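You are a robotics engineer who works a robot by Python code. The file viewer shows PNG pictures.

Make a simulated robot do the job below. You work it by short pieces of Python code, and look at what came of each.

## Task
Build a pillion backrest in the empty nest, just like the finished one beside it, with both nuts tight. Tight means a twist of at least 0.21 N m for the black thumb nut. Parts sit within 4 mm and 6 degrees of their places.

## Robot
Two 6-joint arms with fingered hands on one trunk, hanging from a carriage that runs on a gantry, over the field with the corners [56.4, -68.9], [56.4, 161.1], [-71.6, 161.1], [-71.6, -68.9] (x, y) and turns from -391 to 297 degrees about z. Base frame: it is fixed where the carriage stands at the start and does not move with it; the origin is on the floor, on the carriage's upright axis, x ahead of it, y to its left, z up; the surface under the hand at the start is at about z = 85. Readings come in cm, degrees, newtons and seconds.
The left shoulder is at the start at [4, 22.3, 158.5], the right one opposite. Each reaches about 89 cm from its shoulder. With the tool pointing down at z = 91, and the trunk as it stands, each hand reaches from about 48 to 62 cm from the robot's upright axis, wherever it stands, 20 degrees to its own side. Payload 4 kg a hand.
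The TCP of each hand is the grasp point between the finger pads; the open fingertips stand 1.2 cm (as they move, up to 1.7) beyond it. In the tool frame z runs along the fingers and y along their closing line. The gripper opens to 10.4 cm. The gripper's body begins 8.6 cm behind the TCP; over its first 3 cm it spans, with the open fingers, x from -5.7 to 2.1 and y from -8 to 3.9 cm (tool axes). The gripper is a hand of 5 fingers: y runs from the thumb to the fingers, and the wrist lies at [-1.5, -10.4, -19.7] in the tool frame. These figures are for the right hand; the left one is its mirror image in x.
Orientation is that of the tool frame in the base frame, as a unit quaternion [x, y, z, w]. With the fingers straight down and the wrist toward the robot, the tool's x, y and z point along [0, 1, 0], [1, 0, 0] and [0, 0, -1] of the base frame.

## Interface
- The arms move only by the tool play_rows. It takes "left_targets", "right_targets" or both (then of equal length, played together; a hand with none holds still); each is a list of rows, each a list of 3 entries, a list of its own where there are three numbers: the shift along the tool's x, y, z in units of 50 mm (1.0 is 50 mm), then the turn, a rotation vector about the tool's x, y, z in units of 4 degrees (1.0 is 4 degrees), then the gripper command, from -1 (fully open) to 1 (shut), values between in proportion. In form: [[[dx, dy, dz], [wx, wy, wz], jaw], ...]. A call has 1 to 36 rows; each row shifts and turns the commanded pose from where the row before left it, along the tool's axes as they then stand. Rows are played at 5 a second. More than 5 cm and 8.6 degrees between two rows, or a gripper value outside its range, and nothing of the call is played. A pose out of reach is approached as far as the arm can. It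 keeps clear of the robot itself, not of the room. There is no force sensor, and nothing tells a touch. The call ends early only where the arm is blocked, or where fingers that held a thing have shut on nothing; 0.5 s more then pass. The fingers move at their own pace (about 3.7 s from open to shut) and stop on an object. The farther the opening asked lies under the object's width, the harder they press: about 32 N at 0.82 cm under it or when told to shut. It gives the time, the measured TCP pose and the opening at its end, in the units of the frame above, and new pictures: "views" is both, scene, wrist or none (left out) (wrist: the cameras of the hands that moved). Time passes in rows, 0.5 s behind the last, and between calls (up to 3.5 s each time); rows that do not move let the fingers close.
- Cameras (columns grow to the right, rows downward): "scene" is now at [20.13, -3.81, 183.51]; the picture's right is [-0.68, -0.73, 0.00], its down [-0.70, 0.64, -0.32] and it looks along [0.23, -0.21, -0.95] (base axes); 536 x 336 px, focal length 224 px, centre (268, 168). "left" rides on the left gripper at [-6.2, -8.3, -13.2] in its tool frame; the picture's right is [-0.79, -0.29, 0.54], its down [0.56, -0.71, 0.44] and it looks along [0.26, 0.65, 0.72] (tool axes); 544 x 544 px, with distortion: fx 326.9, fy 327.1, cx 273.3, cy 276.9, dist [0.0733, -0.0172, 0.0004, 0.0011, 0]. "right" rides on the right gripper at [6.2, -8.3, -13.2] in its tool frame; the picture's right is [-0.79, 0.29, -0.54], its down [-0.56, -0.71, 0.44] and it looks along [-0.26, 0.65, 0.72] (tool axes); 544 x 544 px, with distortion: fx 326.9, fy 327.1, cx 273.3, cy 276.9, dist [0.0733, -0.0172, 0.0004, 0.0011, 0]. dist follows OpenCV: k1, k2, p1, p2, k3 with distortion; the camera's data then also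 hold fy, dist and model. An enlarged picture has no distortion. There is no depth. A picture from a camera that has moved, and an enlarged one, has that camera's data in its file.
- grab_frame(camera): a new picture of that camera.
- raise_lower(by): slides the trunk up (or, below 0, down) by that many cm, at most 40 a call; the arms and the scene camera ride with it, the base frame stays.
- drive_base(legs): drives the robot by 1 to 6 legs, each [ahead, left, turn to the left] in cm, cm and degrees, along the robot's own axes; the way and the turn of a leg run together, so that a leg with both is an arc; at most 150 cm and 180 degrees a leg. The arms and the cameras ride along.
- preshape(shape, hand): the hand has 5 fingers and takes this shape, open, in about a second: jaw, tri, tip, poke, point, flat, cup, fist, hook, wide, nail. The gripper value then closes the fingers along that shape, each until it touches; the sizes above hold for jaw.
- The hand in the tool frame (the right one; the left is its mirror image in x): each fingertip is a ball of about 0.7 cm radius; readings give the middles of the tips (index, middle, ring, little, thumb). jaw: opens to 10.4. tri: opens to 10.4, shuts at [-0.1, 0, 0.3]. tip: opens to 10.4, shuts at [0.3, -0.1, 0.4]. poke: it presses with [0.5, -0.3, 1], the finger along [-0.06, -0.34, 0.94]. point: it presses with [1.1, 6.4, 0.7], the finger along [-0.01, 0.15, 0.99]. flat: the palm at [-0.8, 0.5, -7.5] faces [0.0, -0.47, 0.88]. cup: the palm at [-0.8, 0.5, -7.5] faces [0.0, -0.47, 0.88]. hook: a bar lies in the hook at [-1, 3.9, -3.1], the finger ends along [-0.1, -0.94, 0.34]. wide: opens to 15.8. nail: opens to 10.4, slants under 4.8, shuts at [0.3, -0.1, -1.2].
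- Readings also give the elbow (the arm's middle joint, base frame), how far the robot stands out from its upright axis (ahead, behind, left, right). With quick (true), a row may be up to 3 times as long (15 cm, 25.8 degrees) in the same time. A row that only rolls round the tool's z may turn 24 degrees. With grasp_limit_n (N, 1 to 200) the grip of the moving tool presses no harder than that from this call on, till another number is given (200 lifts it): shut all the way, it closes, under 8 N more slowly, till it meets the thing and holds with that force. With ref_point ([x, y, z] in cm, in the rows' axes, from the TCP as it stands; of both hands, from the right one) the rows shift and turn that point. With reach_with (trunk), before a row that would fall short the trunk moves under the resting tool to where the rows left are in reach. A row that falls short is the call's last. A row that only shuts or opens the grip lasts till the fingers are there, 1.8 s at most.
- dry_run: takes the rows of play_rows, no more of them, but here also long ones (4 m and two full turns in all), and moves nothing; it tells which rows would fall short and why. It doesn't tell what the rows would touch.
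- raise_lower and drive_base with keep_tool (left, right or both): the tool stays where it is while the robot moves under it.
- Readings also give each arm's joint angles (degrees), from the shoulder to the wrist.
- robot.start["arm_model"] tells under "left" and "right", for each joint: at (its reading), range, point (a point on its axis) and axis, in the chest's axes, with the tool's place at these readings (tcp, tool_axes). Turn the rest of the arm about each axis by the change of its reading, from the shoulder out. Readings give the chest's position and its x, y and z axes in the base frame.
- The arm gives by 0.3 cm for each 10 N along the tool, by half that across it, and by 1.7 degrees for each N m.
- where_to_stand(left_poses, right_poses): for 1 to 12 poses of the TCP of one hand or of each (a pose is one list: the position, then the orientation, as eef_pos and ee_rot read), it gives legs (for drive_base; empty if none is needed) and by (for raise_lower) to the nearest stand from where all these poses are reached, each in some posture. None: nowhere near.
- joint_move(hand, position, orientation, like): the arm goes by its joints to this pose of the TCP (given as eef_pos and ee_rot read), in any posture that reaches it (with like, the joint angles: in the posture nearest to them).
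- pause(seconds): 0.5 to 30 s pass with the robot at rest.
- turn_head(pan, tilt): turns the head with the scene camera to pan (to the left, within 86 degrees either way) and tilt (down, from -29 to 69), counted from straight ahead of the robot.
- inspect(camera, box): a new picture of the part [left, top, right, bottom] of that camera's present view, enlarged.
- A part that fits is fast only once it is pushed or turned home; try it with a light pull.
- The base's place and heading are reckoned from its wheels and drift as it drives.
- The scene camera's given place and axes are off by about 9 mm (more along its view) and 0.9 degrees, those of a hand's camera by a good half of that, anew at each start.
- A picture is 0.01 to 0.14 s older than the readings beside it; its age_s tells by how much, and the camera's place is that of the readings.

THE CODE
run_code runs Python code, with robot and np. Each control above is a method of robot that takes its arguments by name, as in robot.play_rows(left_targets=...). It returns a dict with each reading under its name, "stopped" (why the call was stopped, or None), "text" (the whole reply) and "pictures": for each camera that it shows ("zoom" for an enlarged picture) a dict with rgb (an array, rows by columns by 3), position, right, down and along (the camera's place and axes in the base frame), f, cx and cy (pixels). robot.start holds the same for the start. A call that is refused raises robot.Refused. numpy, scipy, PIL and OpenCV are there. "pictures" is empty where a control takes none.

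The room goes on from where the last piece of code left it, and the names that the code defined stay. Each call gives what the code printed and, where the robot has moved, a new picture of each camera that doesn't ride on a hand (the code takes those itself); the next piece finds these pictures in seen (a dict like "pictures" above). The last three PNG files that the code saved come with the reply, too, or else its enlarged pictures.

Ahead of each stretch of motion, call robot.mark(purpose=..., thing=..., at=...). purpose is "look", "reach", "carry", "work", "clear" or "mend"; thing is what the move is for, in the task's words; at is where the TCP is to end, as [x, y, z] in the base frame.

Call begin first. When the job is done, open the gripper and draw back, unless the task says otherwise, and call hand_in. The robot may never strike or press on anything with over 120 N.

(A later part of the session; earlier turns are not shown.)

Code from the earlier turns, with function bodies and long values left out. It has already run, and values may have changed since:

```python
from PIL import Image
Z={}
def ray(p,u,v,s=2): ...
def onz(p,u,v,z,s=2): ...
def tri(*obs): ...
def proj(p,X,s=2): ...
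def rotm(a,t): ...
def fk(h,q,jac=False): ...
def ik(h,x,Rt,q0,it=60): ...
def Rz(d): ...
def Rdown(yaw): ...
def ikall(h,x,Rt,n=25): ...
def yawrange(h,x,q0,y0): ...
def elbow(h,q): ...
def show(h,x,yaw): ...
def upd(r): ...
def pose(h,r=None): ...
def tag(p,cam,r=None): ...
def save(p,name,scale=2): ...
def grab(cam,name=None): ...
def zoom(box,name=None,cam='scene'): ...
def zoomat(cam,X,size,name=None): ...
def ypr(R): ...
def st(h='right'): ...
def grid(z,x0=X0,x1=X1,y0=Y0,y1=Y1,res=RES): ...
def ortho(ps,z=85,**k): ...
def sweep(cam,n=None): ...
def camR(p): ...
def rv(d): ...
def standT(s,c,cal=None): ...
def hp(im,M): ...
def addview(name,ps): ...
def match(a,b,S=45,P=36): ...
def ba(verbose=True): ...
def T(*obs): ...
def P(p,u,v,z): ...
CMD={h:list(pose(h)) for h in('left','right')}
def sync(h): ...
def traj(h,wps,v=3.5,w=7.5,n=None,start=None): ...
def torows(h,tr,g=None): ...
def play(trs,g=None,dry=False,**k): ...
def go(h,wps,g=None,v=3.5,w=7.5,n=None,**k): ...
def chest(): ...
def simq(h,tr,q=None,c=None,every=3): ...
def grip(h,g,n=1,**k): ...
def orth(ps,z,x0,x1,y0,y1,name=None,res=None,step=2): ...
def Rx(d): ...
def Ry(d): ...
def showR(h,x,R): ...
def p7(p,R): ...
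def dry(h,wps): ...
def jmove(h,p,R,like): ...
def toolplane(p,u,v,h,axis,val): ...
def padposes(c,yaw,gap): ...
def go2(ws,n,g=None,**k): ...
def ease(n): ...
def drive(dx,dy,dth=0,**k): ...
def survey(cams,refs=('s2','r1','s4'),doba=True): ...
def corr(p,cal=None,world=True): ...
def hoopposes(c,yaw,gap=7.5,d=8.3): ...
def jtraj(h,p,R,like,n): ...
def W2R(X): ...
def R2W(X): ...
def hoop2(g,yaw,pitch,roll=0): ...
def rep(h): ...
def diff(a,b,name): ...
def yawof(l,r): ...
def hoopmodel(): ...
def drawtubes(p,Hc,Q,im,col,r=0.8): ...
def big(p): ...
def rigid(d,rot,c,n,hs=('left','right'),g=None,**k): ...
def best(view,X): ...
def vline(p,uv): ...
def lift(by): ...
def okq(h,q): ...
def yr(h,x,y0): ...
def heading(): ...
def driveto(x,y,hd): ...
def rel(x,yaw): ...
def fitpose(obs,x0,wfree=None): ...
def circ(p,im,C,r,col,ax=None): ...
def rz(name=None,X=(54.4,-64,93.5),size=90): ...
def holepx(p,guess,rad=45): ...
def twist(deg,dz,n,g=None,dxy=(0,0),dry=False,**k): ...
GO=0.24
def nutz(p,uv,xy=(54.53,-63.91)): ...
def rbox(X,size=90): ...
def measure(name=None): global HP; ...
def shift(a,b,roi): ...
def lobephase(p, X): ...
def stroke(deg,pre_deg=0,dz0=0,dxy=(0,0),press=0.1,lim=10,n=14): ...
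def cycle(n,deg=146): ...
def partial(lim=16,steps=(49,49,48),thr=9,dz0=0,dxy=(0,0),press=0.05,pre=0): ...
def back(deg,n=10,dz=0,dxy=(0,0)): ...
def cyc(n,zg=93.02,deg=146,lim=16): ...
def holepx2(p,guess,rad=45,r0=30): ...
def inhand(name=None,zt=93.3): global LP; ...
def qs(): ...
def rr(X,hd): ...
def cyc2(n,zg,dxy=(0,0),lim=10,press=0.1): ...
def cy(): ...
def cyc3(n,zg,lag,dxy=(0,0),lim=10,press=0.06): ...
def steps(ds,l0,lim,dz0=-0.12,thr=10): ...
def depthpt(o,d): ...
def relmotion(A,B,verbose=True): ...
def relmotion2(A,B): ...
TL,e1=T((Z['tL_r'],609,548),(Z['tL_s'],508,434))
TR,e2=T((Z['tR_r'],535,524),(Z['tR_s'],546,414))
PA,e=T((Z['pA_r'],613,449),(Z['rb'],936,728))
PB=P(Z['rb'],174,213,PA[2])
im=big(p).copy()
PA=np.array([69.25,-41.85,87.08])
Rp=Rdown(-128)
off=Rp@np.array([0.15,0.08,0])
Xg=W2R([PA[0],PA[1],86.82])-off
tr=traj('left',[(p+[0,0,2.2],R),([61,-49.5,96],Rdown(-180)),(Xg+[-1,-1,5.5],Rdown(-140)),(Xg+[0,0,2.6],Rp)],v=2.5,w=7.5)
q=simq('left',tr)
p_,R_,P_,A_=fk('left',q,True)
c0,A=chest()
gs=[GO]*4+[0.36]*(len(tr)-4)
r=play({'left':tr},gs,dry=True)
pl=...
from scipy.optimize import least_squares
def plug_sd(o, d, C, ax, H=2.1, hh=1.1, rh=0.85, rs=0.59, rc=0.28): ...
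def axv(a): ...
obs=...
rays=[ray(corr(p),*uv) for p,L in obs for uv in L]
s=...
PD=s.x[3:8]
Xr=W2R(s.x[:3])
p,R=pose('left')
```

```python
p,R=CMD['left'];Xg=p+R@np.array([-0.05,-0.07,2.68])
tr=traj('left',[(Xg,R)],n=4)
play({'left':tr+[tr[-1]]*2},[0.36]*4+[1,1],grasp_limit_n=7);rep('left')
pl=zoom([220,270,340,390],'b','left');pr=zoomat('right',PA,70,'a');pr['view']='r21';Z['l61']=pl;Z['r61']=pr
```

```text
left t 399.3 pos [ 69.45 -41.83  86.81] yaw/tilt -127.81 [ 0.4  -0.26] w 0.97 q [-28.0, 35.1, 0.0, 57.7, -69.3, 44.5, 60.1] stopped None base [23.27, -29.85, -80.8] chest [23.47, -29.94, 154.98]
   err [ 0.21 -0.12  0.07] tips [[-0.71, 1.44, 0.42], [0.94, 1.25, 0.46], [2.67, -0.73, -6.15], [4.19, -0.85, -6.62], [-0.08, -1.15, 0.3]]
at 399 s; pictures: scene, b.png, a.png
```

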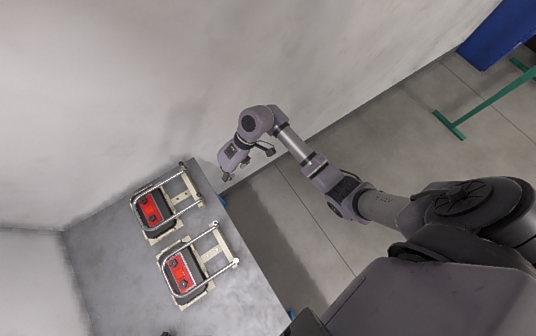

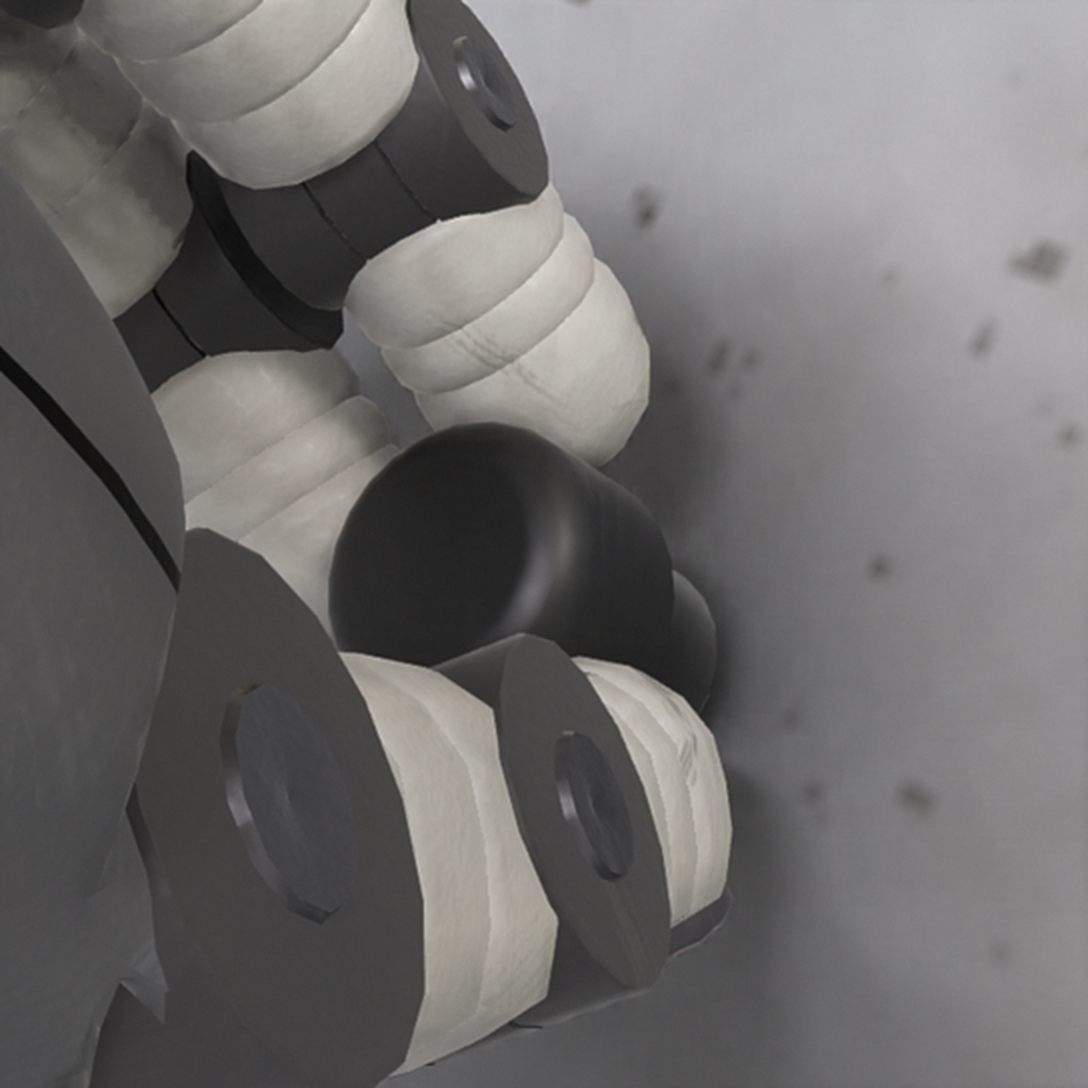

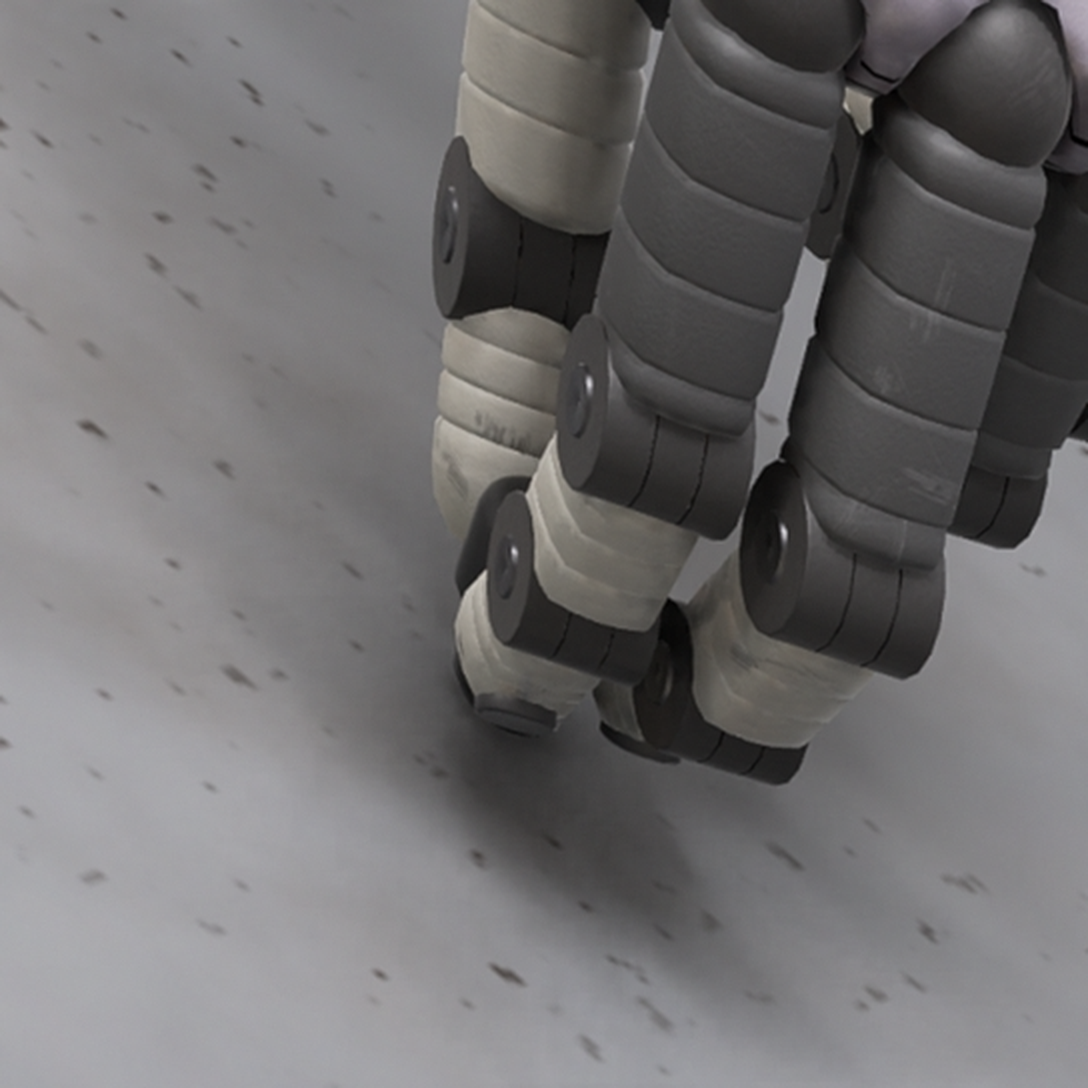

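```python
def fitplug(obs,C0,tilt=True,zw=0,z0=None):
    rays=[ray(p,*uv) for p,L in obs for uv in L]
    f=lambda x:np.r_[[plug_sd(o,d,x[:3],axv(x[3:5]),*PD) for o,d in rays],x[3:5]*(0.05 if tilt else 50),zw*(x[2]-(z0 or 0))]
    s=least_squares(f,np.r_[C0,0.001,0.001],jac='3-point',diff_step=None,x_scale=1);return s.x[:3],axv(s.x[3:5]),np.abs(s.fun).max()
ptsL=[(329,600),(345,520),(385,465),(440,430),(500,423),(550,441),(610,477),(655,520),(672,565),(700,595),(717,650),(708,700)]
C,ax,e=fitplug([(corr(pl),ptsL)],PA,True,5,87.09);print(C,ax,e);p,R=pose('left');PT=R.T@(W2R(C)-p);print(PT)
robot.mark(purpose='carry',thing='end plug',at=list(map(float,W2R(TR+[0,0,0.8]))))
Xh=W2R(TR+[0,0,2.45])-Rp@np.array([PT[0],PT[1],0])
tr=traj('left',[(Xg+[0,0,2.0],Rp)],n=3)
tr2=traj('left',[([65,-45,95.5],Rp),([52,-54.5,100.3],Rp),(Xh+[2.0,1.4,1.0],Rp),(Xh,Rp)],v=3.0,start=tr[-1])
simq('left',tr+tr2);r=play({'left':tr+tr2},1,dry=True)
if 'every row is in reach' in r['text']:
    play({'left':tr+tr2},1);rep('left')
    pl=zoom([230,280,350,400],'b','left');BOX=rbox(TR+[0,0,1],90);pr=zoom(BOX,'a','right');pr['view']='r21';Z['l62']=pl;Z['r62']=pr
    ps=zoomat('scene',TR+[0,0,1],40,'c');ps['view']='s21'
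```

```text
[ 69.23 -41.9   87.09] [0.   0.01 1.  ] 0.006664831359722845
[-0.02  0.23 -0.28]
0 [ 69.24 -41.71  87.29] [-29.  36.   0.  59. -69.  44.  60.] 0
3 [ 68.8  -42.06  89.76] [-33.  38.   0.  67. -69.  42.  65.] 0
6 [ 65.01 -44.99  95.49] [-40.  44.   0.  85. -77.  35.  84.] 0
9 [ 59.21 -49.28  98.71] [-36.  43.   0.  96. -97.  37. 108.] 0
12 [ 52.53 -54.11 100.29] [ -28.   33.    0.  103. -118.   48.  125.] 0
15 [ 45.98 -58.86 100.29] [ -20.   19.    0.  104. -134.   58.  128.] 0
18 [ 39.36 -63.62 100.24] [ -13.    4.    0.  102. -147.   64.  127.] 0
21 [ 34.76 -66.86  99.2 ] [ -10.   -5.    0.   96. -155.   63.  124.] 0
every row is in reach
left fingertips at the last pose, as now bent (base frame): [[33.5, -67.6, 98.8], [35.0, -68.5, 98.8], [37.4, -68.0, 105.4], [38.9, -68.7, 105.8], [35.7, -66.0, 98.9]]
left t 404.8 pos [ 35.01 -66.87  99.16] yaw/tilt -127.92 [-0.18  0.18] w 0.97 q [-9.2, -4.4, 0.0, 95.8, -154.5, 62.9, 124.4] stopped None base [23.27, -29.85, -80.8] chest [23.47, -29.94, 154.98]
   err [ 0.25 -0.01 -0.04] tips [[-0.71, 1.44, 0.42], [0.94, 1.25, 0.46], [2.64, -0.48, -6.49], [4.31, -0.85, -6.96], [-0.08, -1.15, 0.3]]
at 405 s; pictures: scene, b.png, a.png, c.png
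```

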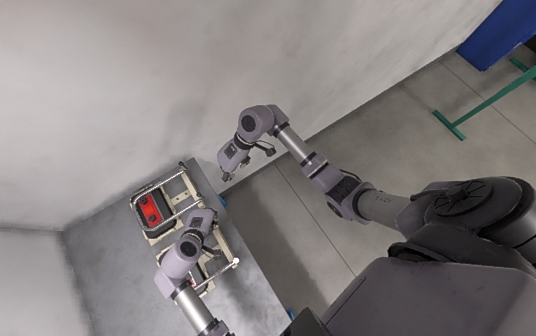

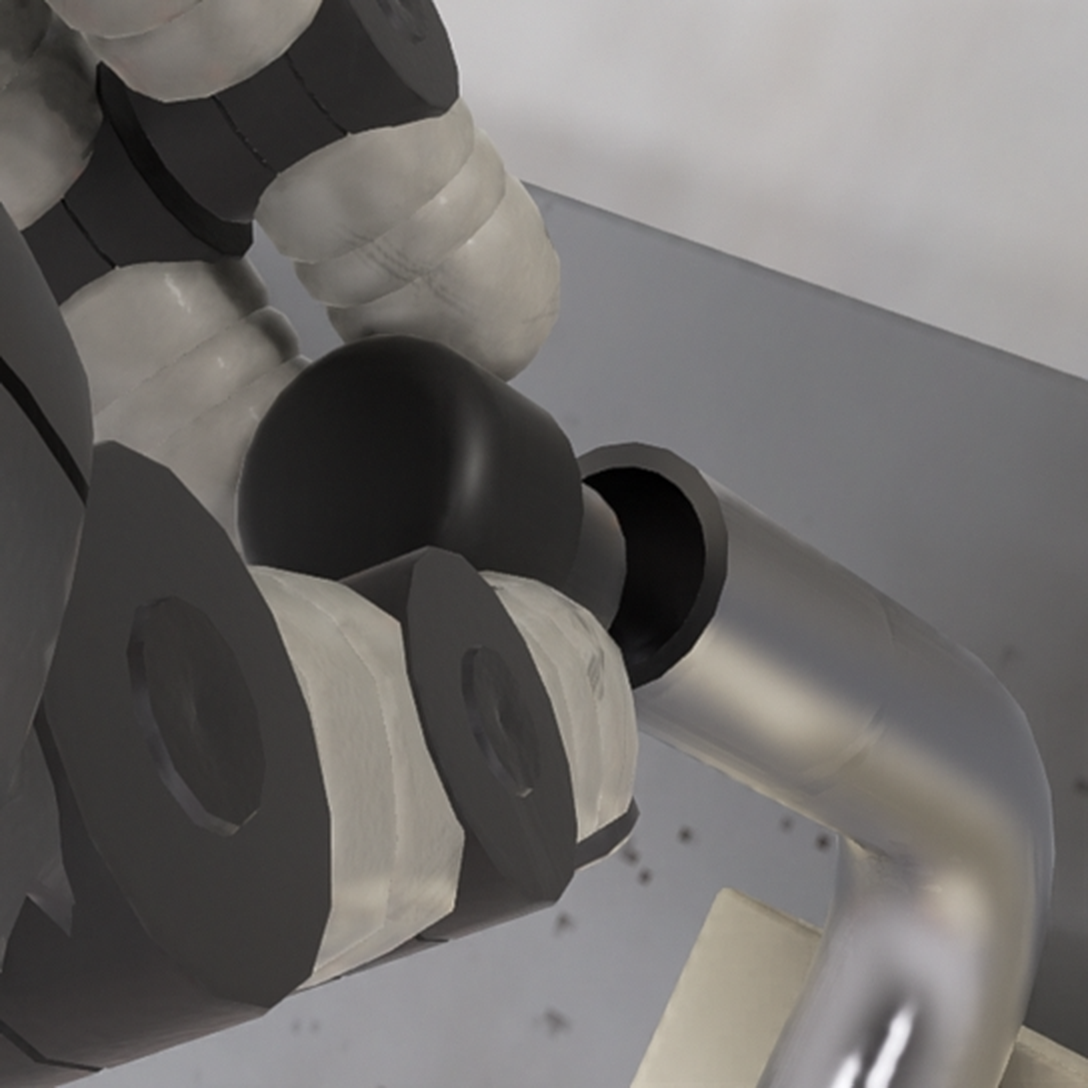

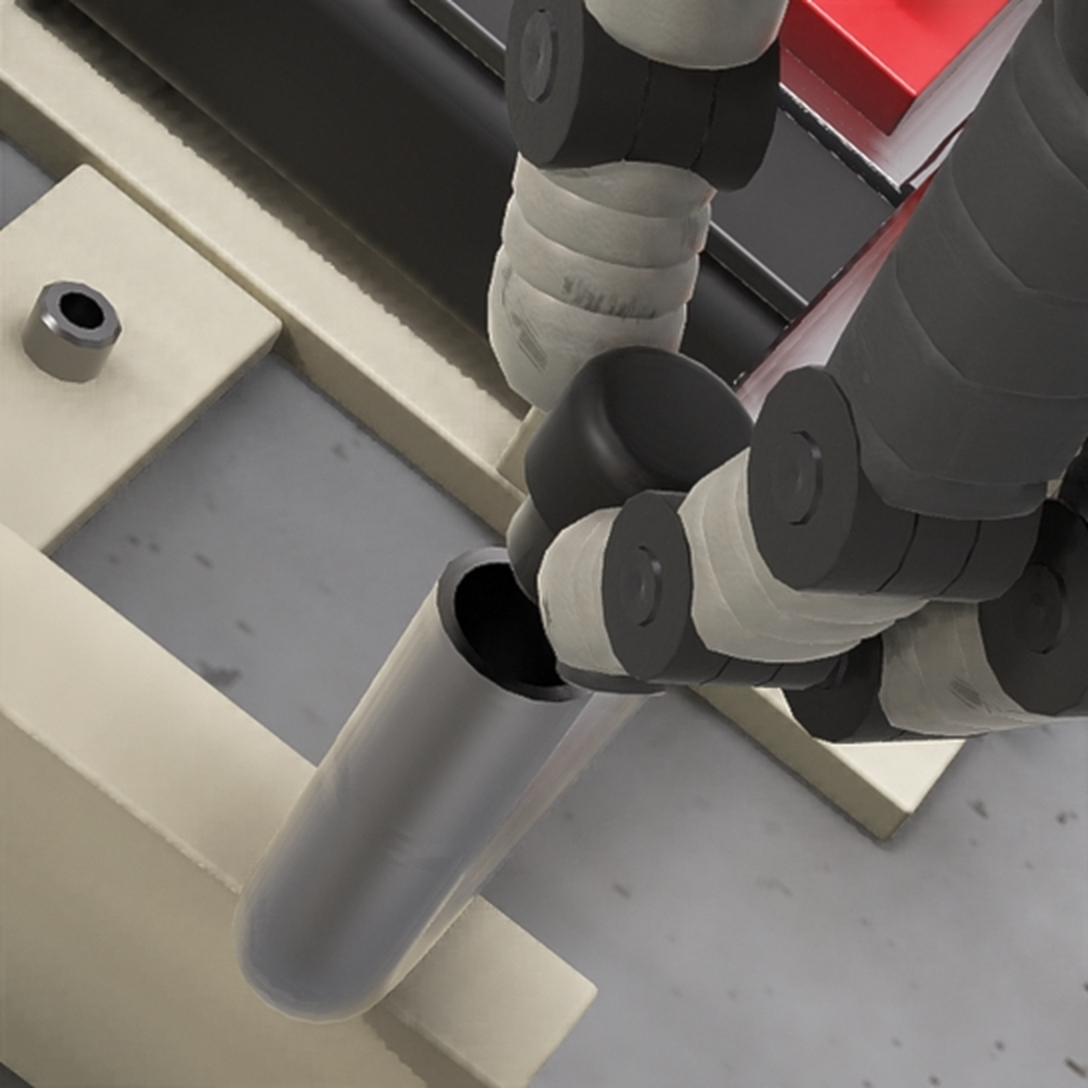

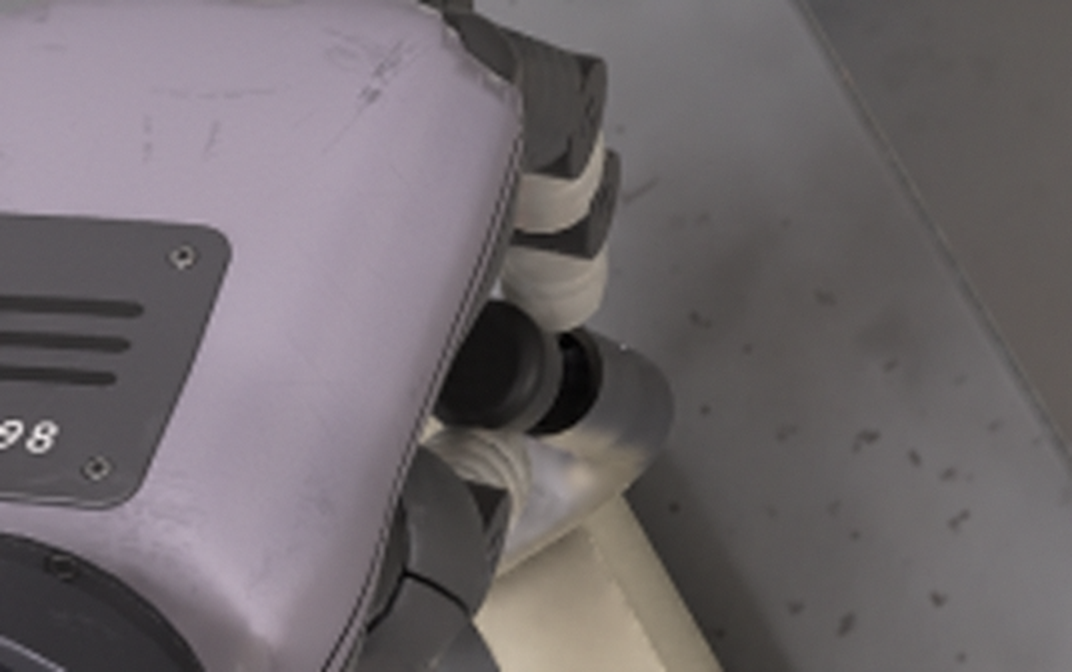

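```python
def fitrim(p,outer,inner,z):
    X=np.array([P(p,*uv,z)[:2] for uv in outer+inner]);r=np.array([0.8]*len(outer)+[0.64]*len(inner))
    s=least_squares(lambda c:np.linalg.norm(X-c,axis=1)-r,X.mean(0));return np.r_[s.x,z],np.abs(s.fun).max()
def anchored(p,outer,inner,X):
    c,e=fitrim(p,outer,inner,X[2]);q=dict(corr(p));q['position']=np.array(q['position'])+X-c;print('  rim',c,round(e,3));return q
ql=anchored(pl,[(600,447),(636,442),(698,468),(727,535),(713,614),(662,676)],[(600,472),(634,467),(684,492),(706,550),(692,605),(660,648)],TR)
qr=anchored(pr,[(497,546),(450,563),(437,597),(452,640),(495,682),(550,701)],[(497,562),(462,577),(454,600),(470,640),(510,675),(550,686)],TR)
ptsL2=[(u-90.67,v-88) for u,v in ptsL]
ptsR=[(525,470),(535,435),(560,398),(600,355),(640,346),(690,358),(730,388),(750,420),(520,508),(507,540),(515,573),(530,597)]
C,ax,e=fitplug([(ql,ptsL2),(qr,ptsR)],TR+[0,0,2.7]);Bt=C-ax*PD[0];print(C,ax,e,'bottom-tube',Bt-TR)
```

```text
rim [ 34.55 -67.01  96.75] 0.009
  rim [ 34.62 -66.95  96.75] 0.012
[ 34.85 -67.05  99.43] [ 0.03 -0.04  1.  ] 0.030271745934563832 bottom-tube [ 0.23 -0.03  0.58]
at 405 s; pictures: none, as the robot has not moved
```

```python
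p,R=CMD['left'];go('left',[(p+[-0.26,0.05,-0.42],R)],1,n=2);rep('left')
pl=zoom([230,280,350,400],'b','left');pr=zoom(BOX,'a','right');pr['view']='r21'
```

```text
left t 405.6 pos [ 34.91 -66.89  98.72] yaw/tilt -127.92 [-0.18  0.18] w 0.97 q [-9.5, -4.8, 0.0, 95.2, -154.6, 62.2, 124.0] stopped None base [23.27, -29.85, -80.8] chest [23.47, -29.94, 154.98]
   err [ 0.41 -0.08 -0.06] tips [[-0.71, 1.44, 0.42], [0.94, 1.25, 0.46], [2.64, -0.48, -6.49], [4.31, -0.85, -6.96], [-0.08, -1.15, 0.3]]
at 406 s; pictures: scene, b.png, a.png
```

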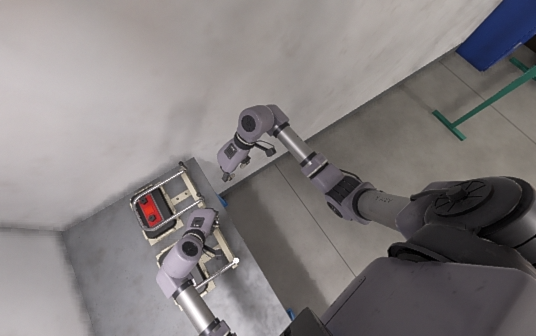

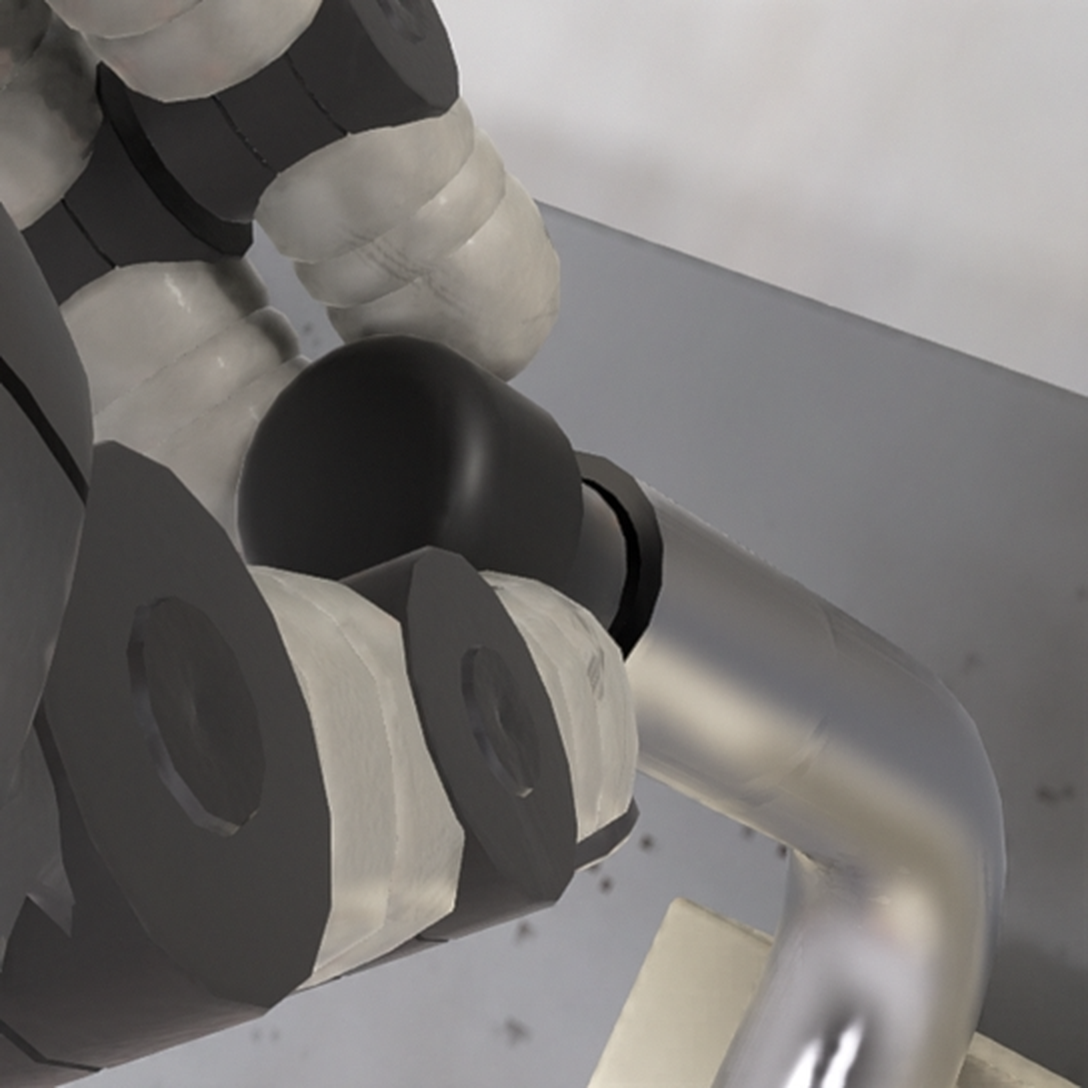

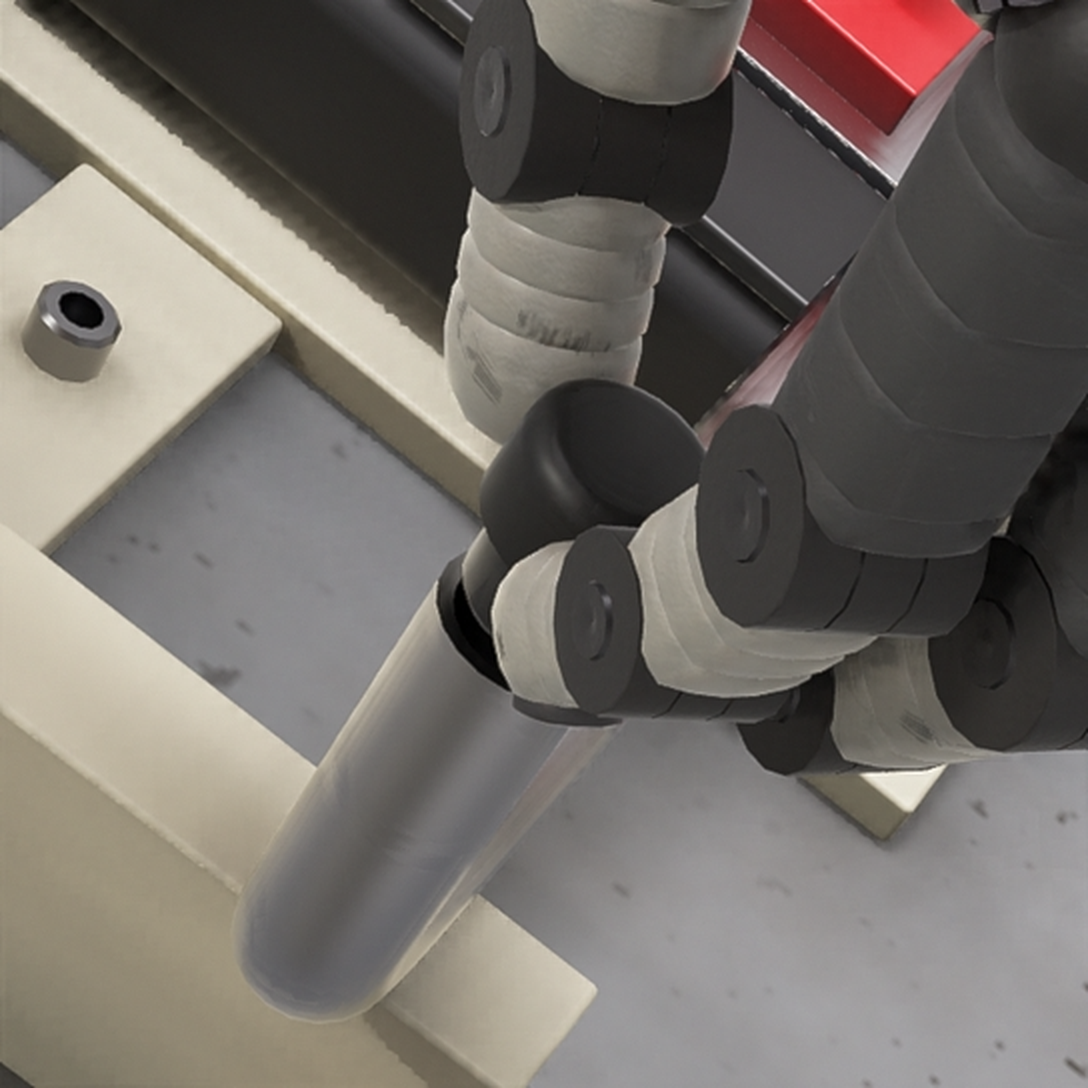

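```python
robot.mark(purpose='work',thing='end plug',at=list(map(float,CMD['left'][0]-[0,0,1.3])))
p,R=CMD['left'];play({'left':[(p+[0,0.01,-d],R) for d in (0.2,0.4,0.6,0.8)]},1,grasp_limit_n=12);rep('left')
pl=zoom([230,280,350,400],'b','left');pr=zoom(BOX,'a','right');pr['view']='r21'
```

```text
left t 406.8 pos [ 34.8  -67.09  98.06] yaw/tilt -127.92 [-0.14  0.29] w 0.94 q [-9.2, -4.7, 0.0, 93.5, -154.1, 60.8, 123.3] stopped None base [23.27, -29.85, -80.8] chest [23.47, -29.95, 154.99]
   err [ 0.3  -0.29  0.08] tips [[-0.61, 1.28, 0.36], [1.0, 0.98, 0.46], [2.65, -0.49, -6.66], [4.36, -0.7, -7.03], [-0.08, -1.15, 0.3]]
at 407 s; pictures: scene, b.png, a.png
```

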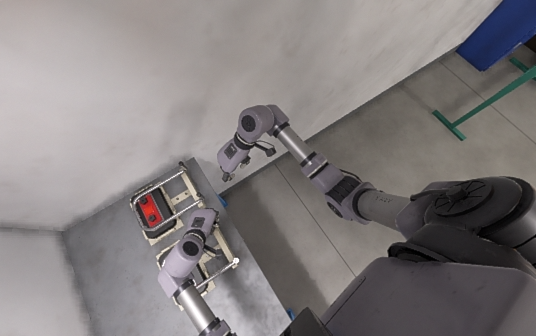

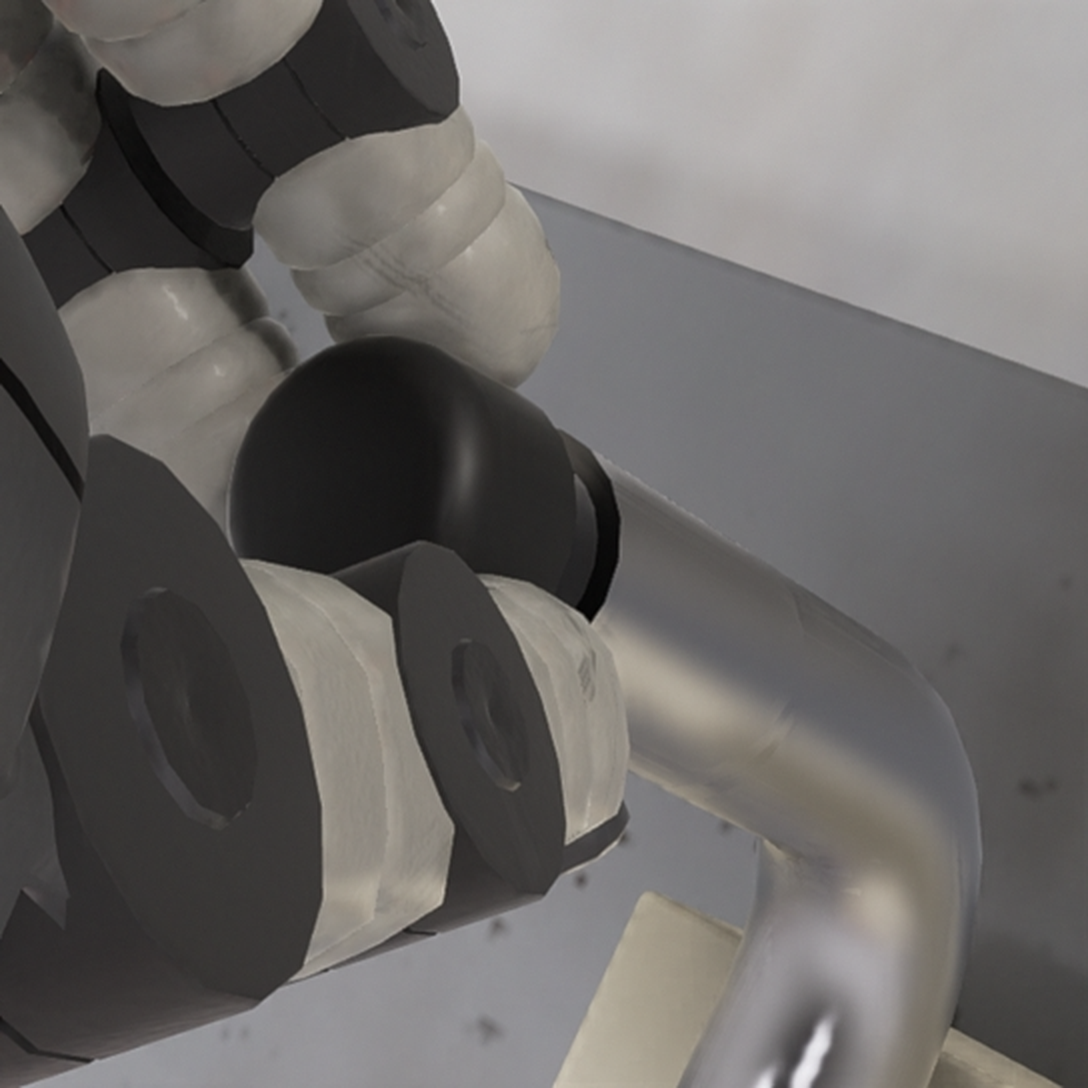

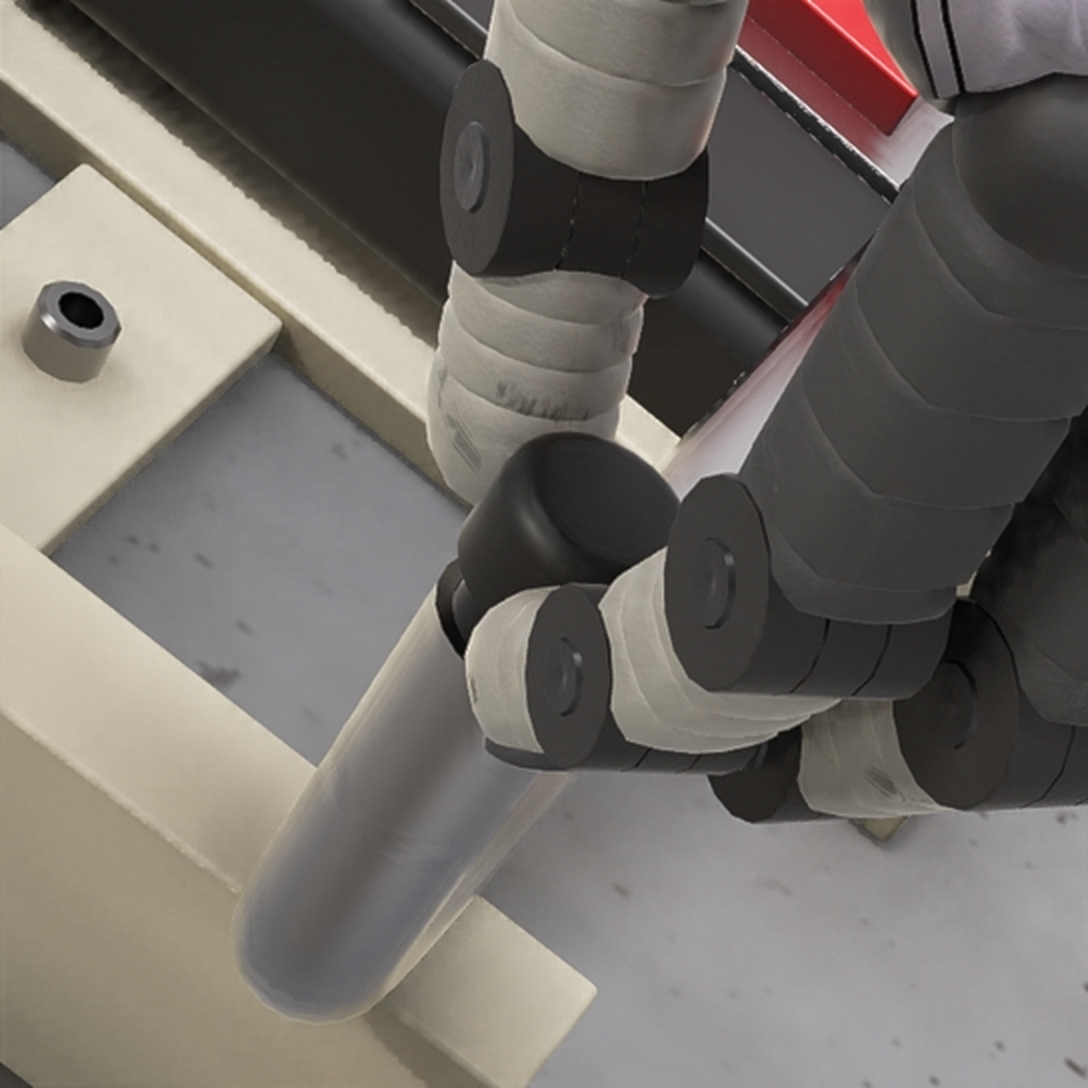

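```python
p,R=CMD['left'];play({'left':[(p+[0,0,-d],R) for d in (0.25,0.5,0.75,0.95)]},1,grasp_limit_n=15);rep('left')
pl=zoom([230,280,350,400],'b','left');pr=zoom(BOX,'a','right');pr['view']='r21'
```

```text
left t 407.9 pos [ 34.55 -66.95  97.25] yaw/tilt -127.81 [-0.18  0.18] w 0.95 q [-9.0, -4.8, 0.0, 92.0, -153.8, 59.5, 122.6] stopped None base [23.27, -29.85, -80.8] chest [23.48, -29.95, 154.98]
   err [ 0.05 -0.15  0.22] tips [[-0.61, 1.28, 0.36], [1.0, 0.98, 0.46], [2.65, -0.49, -6.66], [4.36, -0.7, -7.03], [0.07, -1.16, 0.31]]
at 408 s; pictures: scene, b.png, a.png
```

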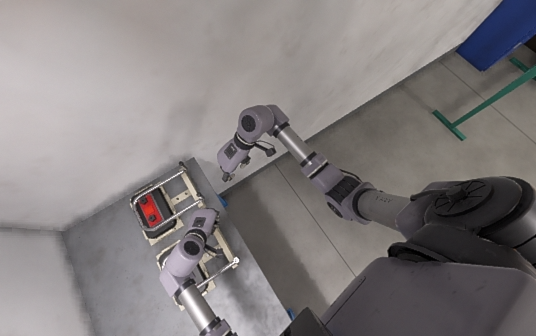

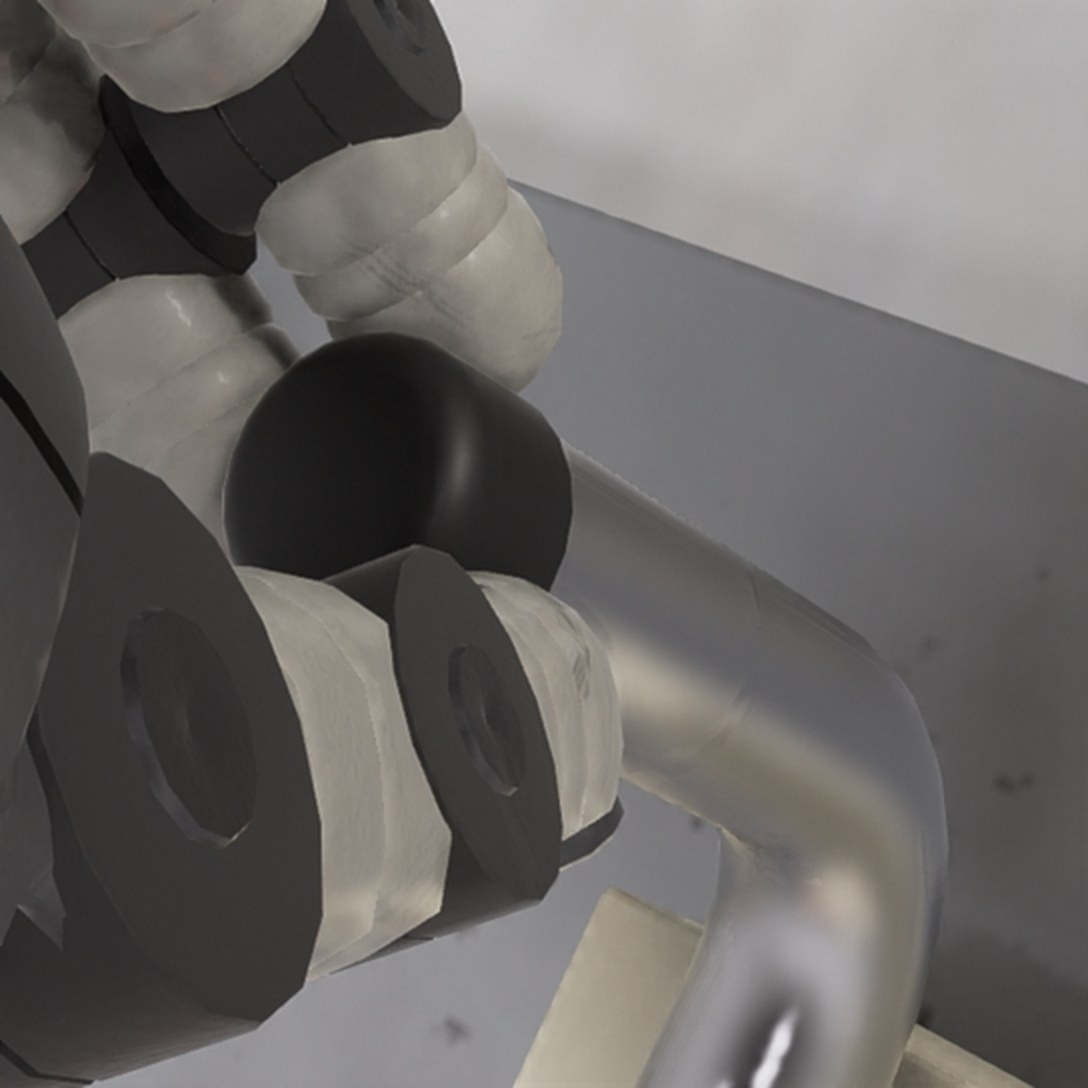

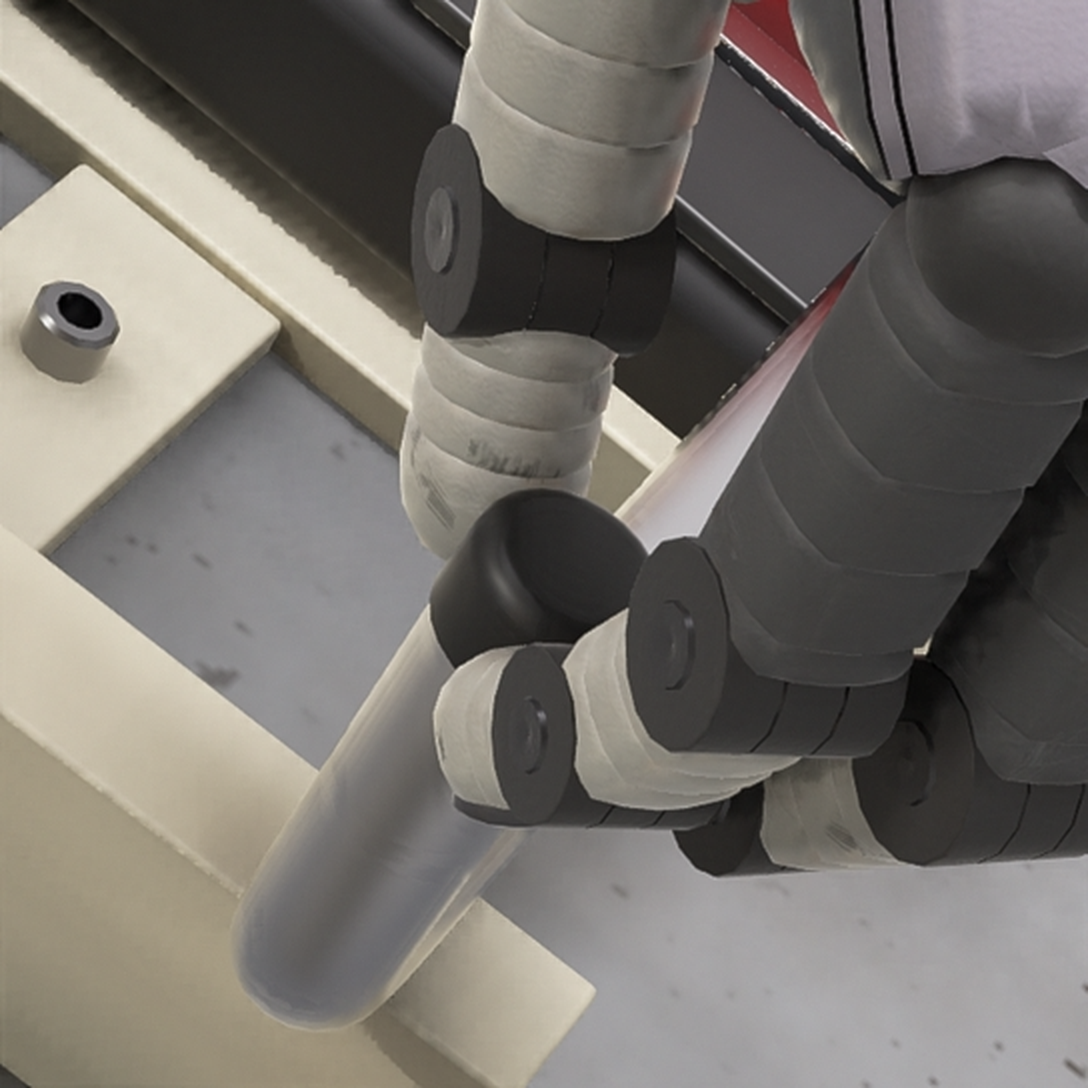

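```python
Z['r63']=pr;Z['l63']=pl
p,R=CMD['left'];play({'left':[(p+[0,0,-d],R) for d in (0.2,0.4,0.5)]},1,grasp_limit_n=18);rep('left')
pl=zoom([230,280,350,400],'b','left');pr=zoom(BOX,'a','right');pr['view']='r21';Z['r64']=pr;Z['l64']=pl
print('bend',shift(Z['r63'],pr,(220,900,380,1050)),'plug',shift(Z['r63'],pr,(425,540,560,640)),'screw',shift(Z['r63'],pr,(30,270,140,390)))
```

```text
left t 408.8 pos [ 34.58 -67.17  97.22] yaw/tilt -127.81 [-0.36  0.37] w 0.91 q [-8.9, -4.7, 0.0, 91.5, -153.4, 59.1, 122.3] stopped None base [23.27, -29.85, -80.8] chest [23.48, -29.94, 155.0]
   err [ 0.08 -0.37  0.69] tips [[-0.74, 1.19, 0.32], [1.12, 0.97, 0.25], [2.65, -0.49, -6.66], [4.36, -0.7, -7.03], [0.01, -1.19, 0.32]]
bend [3.11 0.99] plug [0.01 4.29] screw [ 1.05 -0.67]
at 409 s; pictures: scene, b.png, a.png
```

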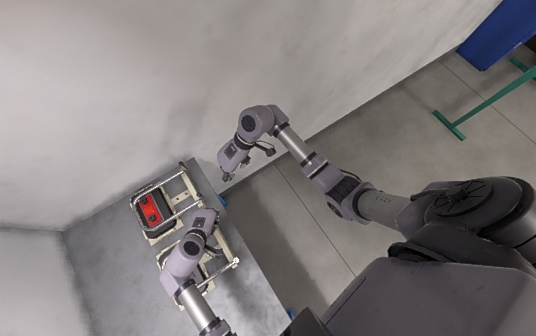

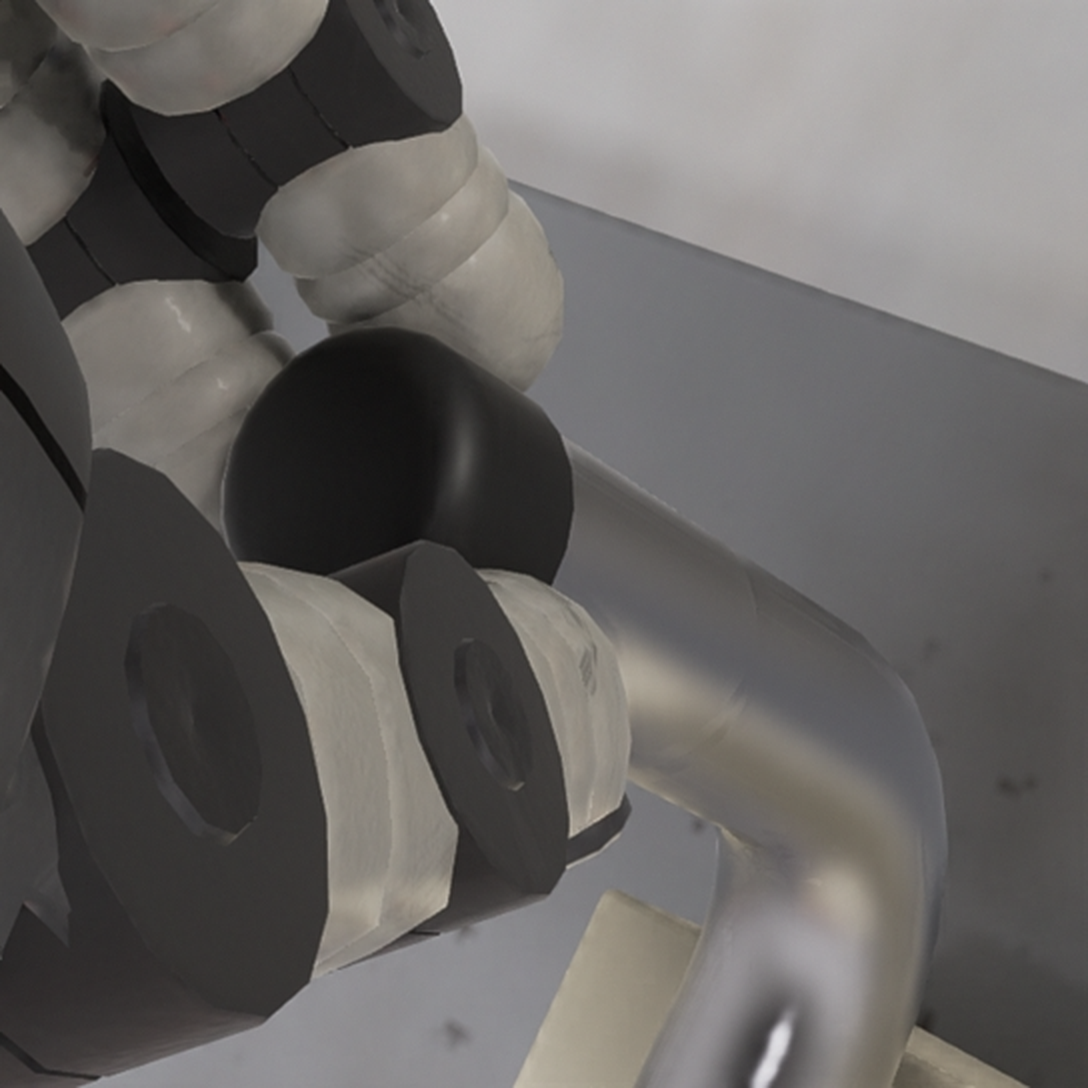

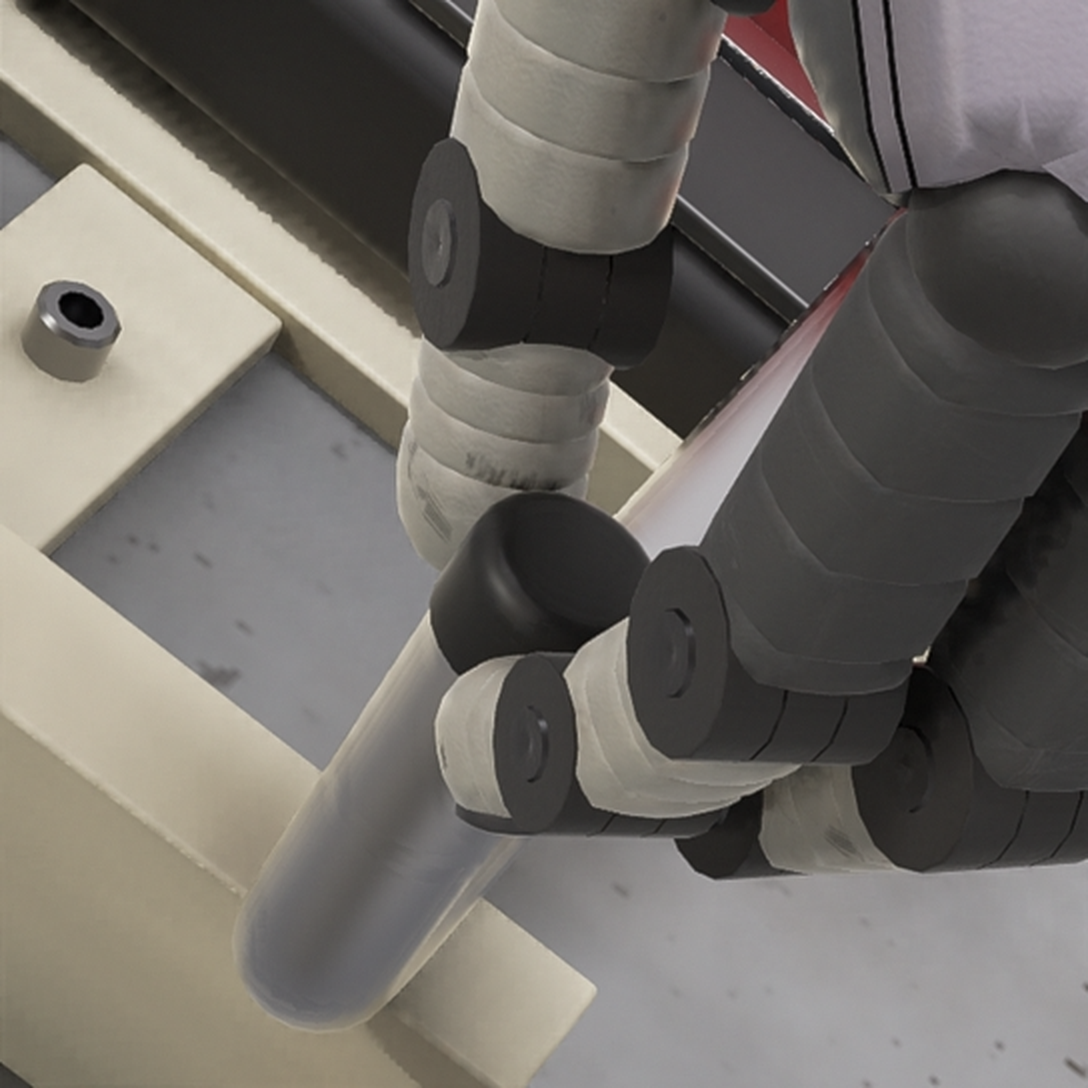

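```python
p,R=CMD['left'];play({'left':[(p+[0.1*t,-0.35*t,d],R) for d,t in ((0.35,0.2),(0.7,0.5),(0.95,0.8),(1.15,1))]},1,grasp_limit_n=6);rep('left')
pl=zoom([230,280,350,400],'b','left');pr=zoom(BOX,'a','right');pr['view']='r21';Z['r65']=pr;Z['l65']=pl
print('screw',shift(Z['r63'],pr,(30,270,140,390)))
```

```text
left t 410.0 pos [ 34.64 -67.02  97.58] yaw/tilt -127.81 [0.15 0.07] w 0.88 q [-8.7, -4.7, 0.0, 92.2, -154.1, 60.2, 123.0] stopped None base [23.27, -29.85, -80.8] chest [23.47, -29.93, 154.97]
   err [ 0.04  0.13 -0.1 ] tips [[-0.64, 1.38, 0.41], [0.96, 0.96, 0.39], [2.65, -0.49, -6.66], [4.36, -0.7, -7.03], [0.01, -1.19, 0.32]]
screw [3.39 1.91]
at 410 s; pictures: scene, b.png, a.png
```

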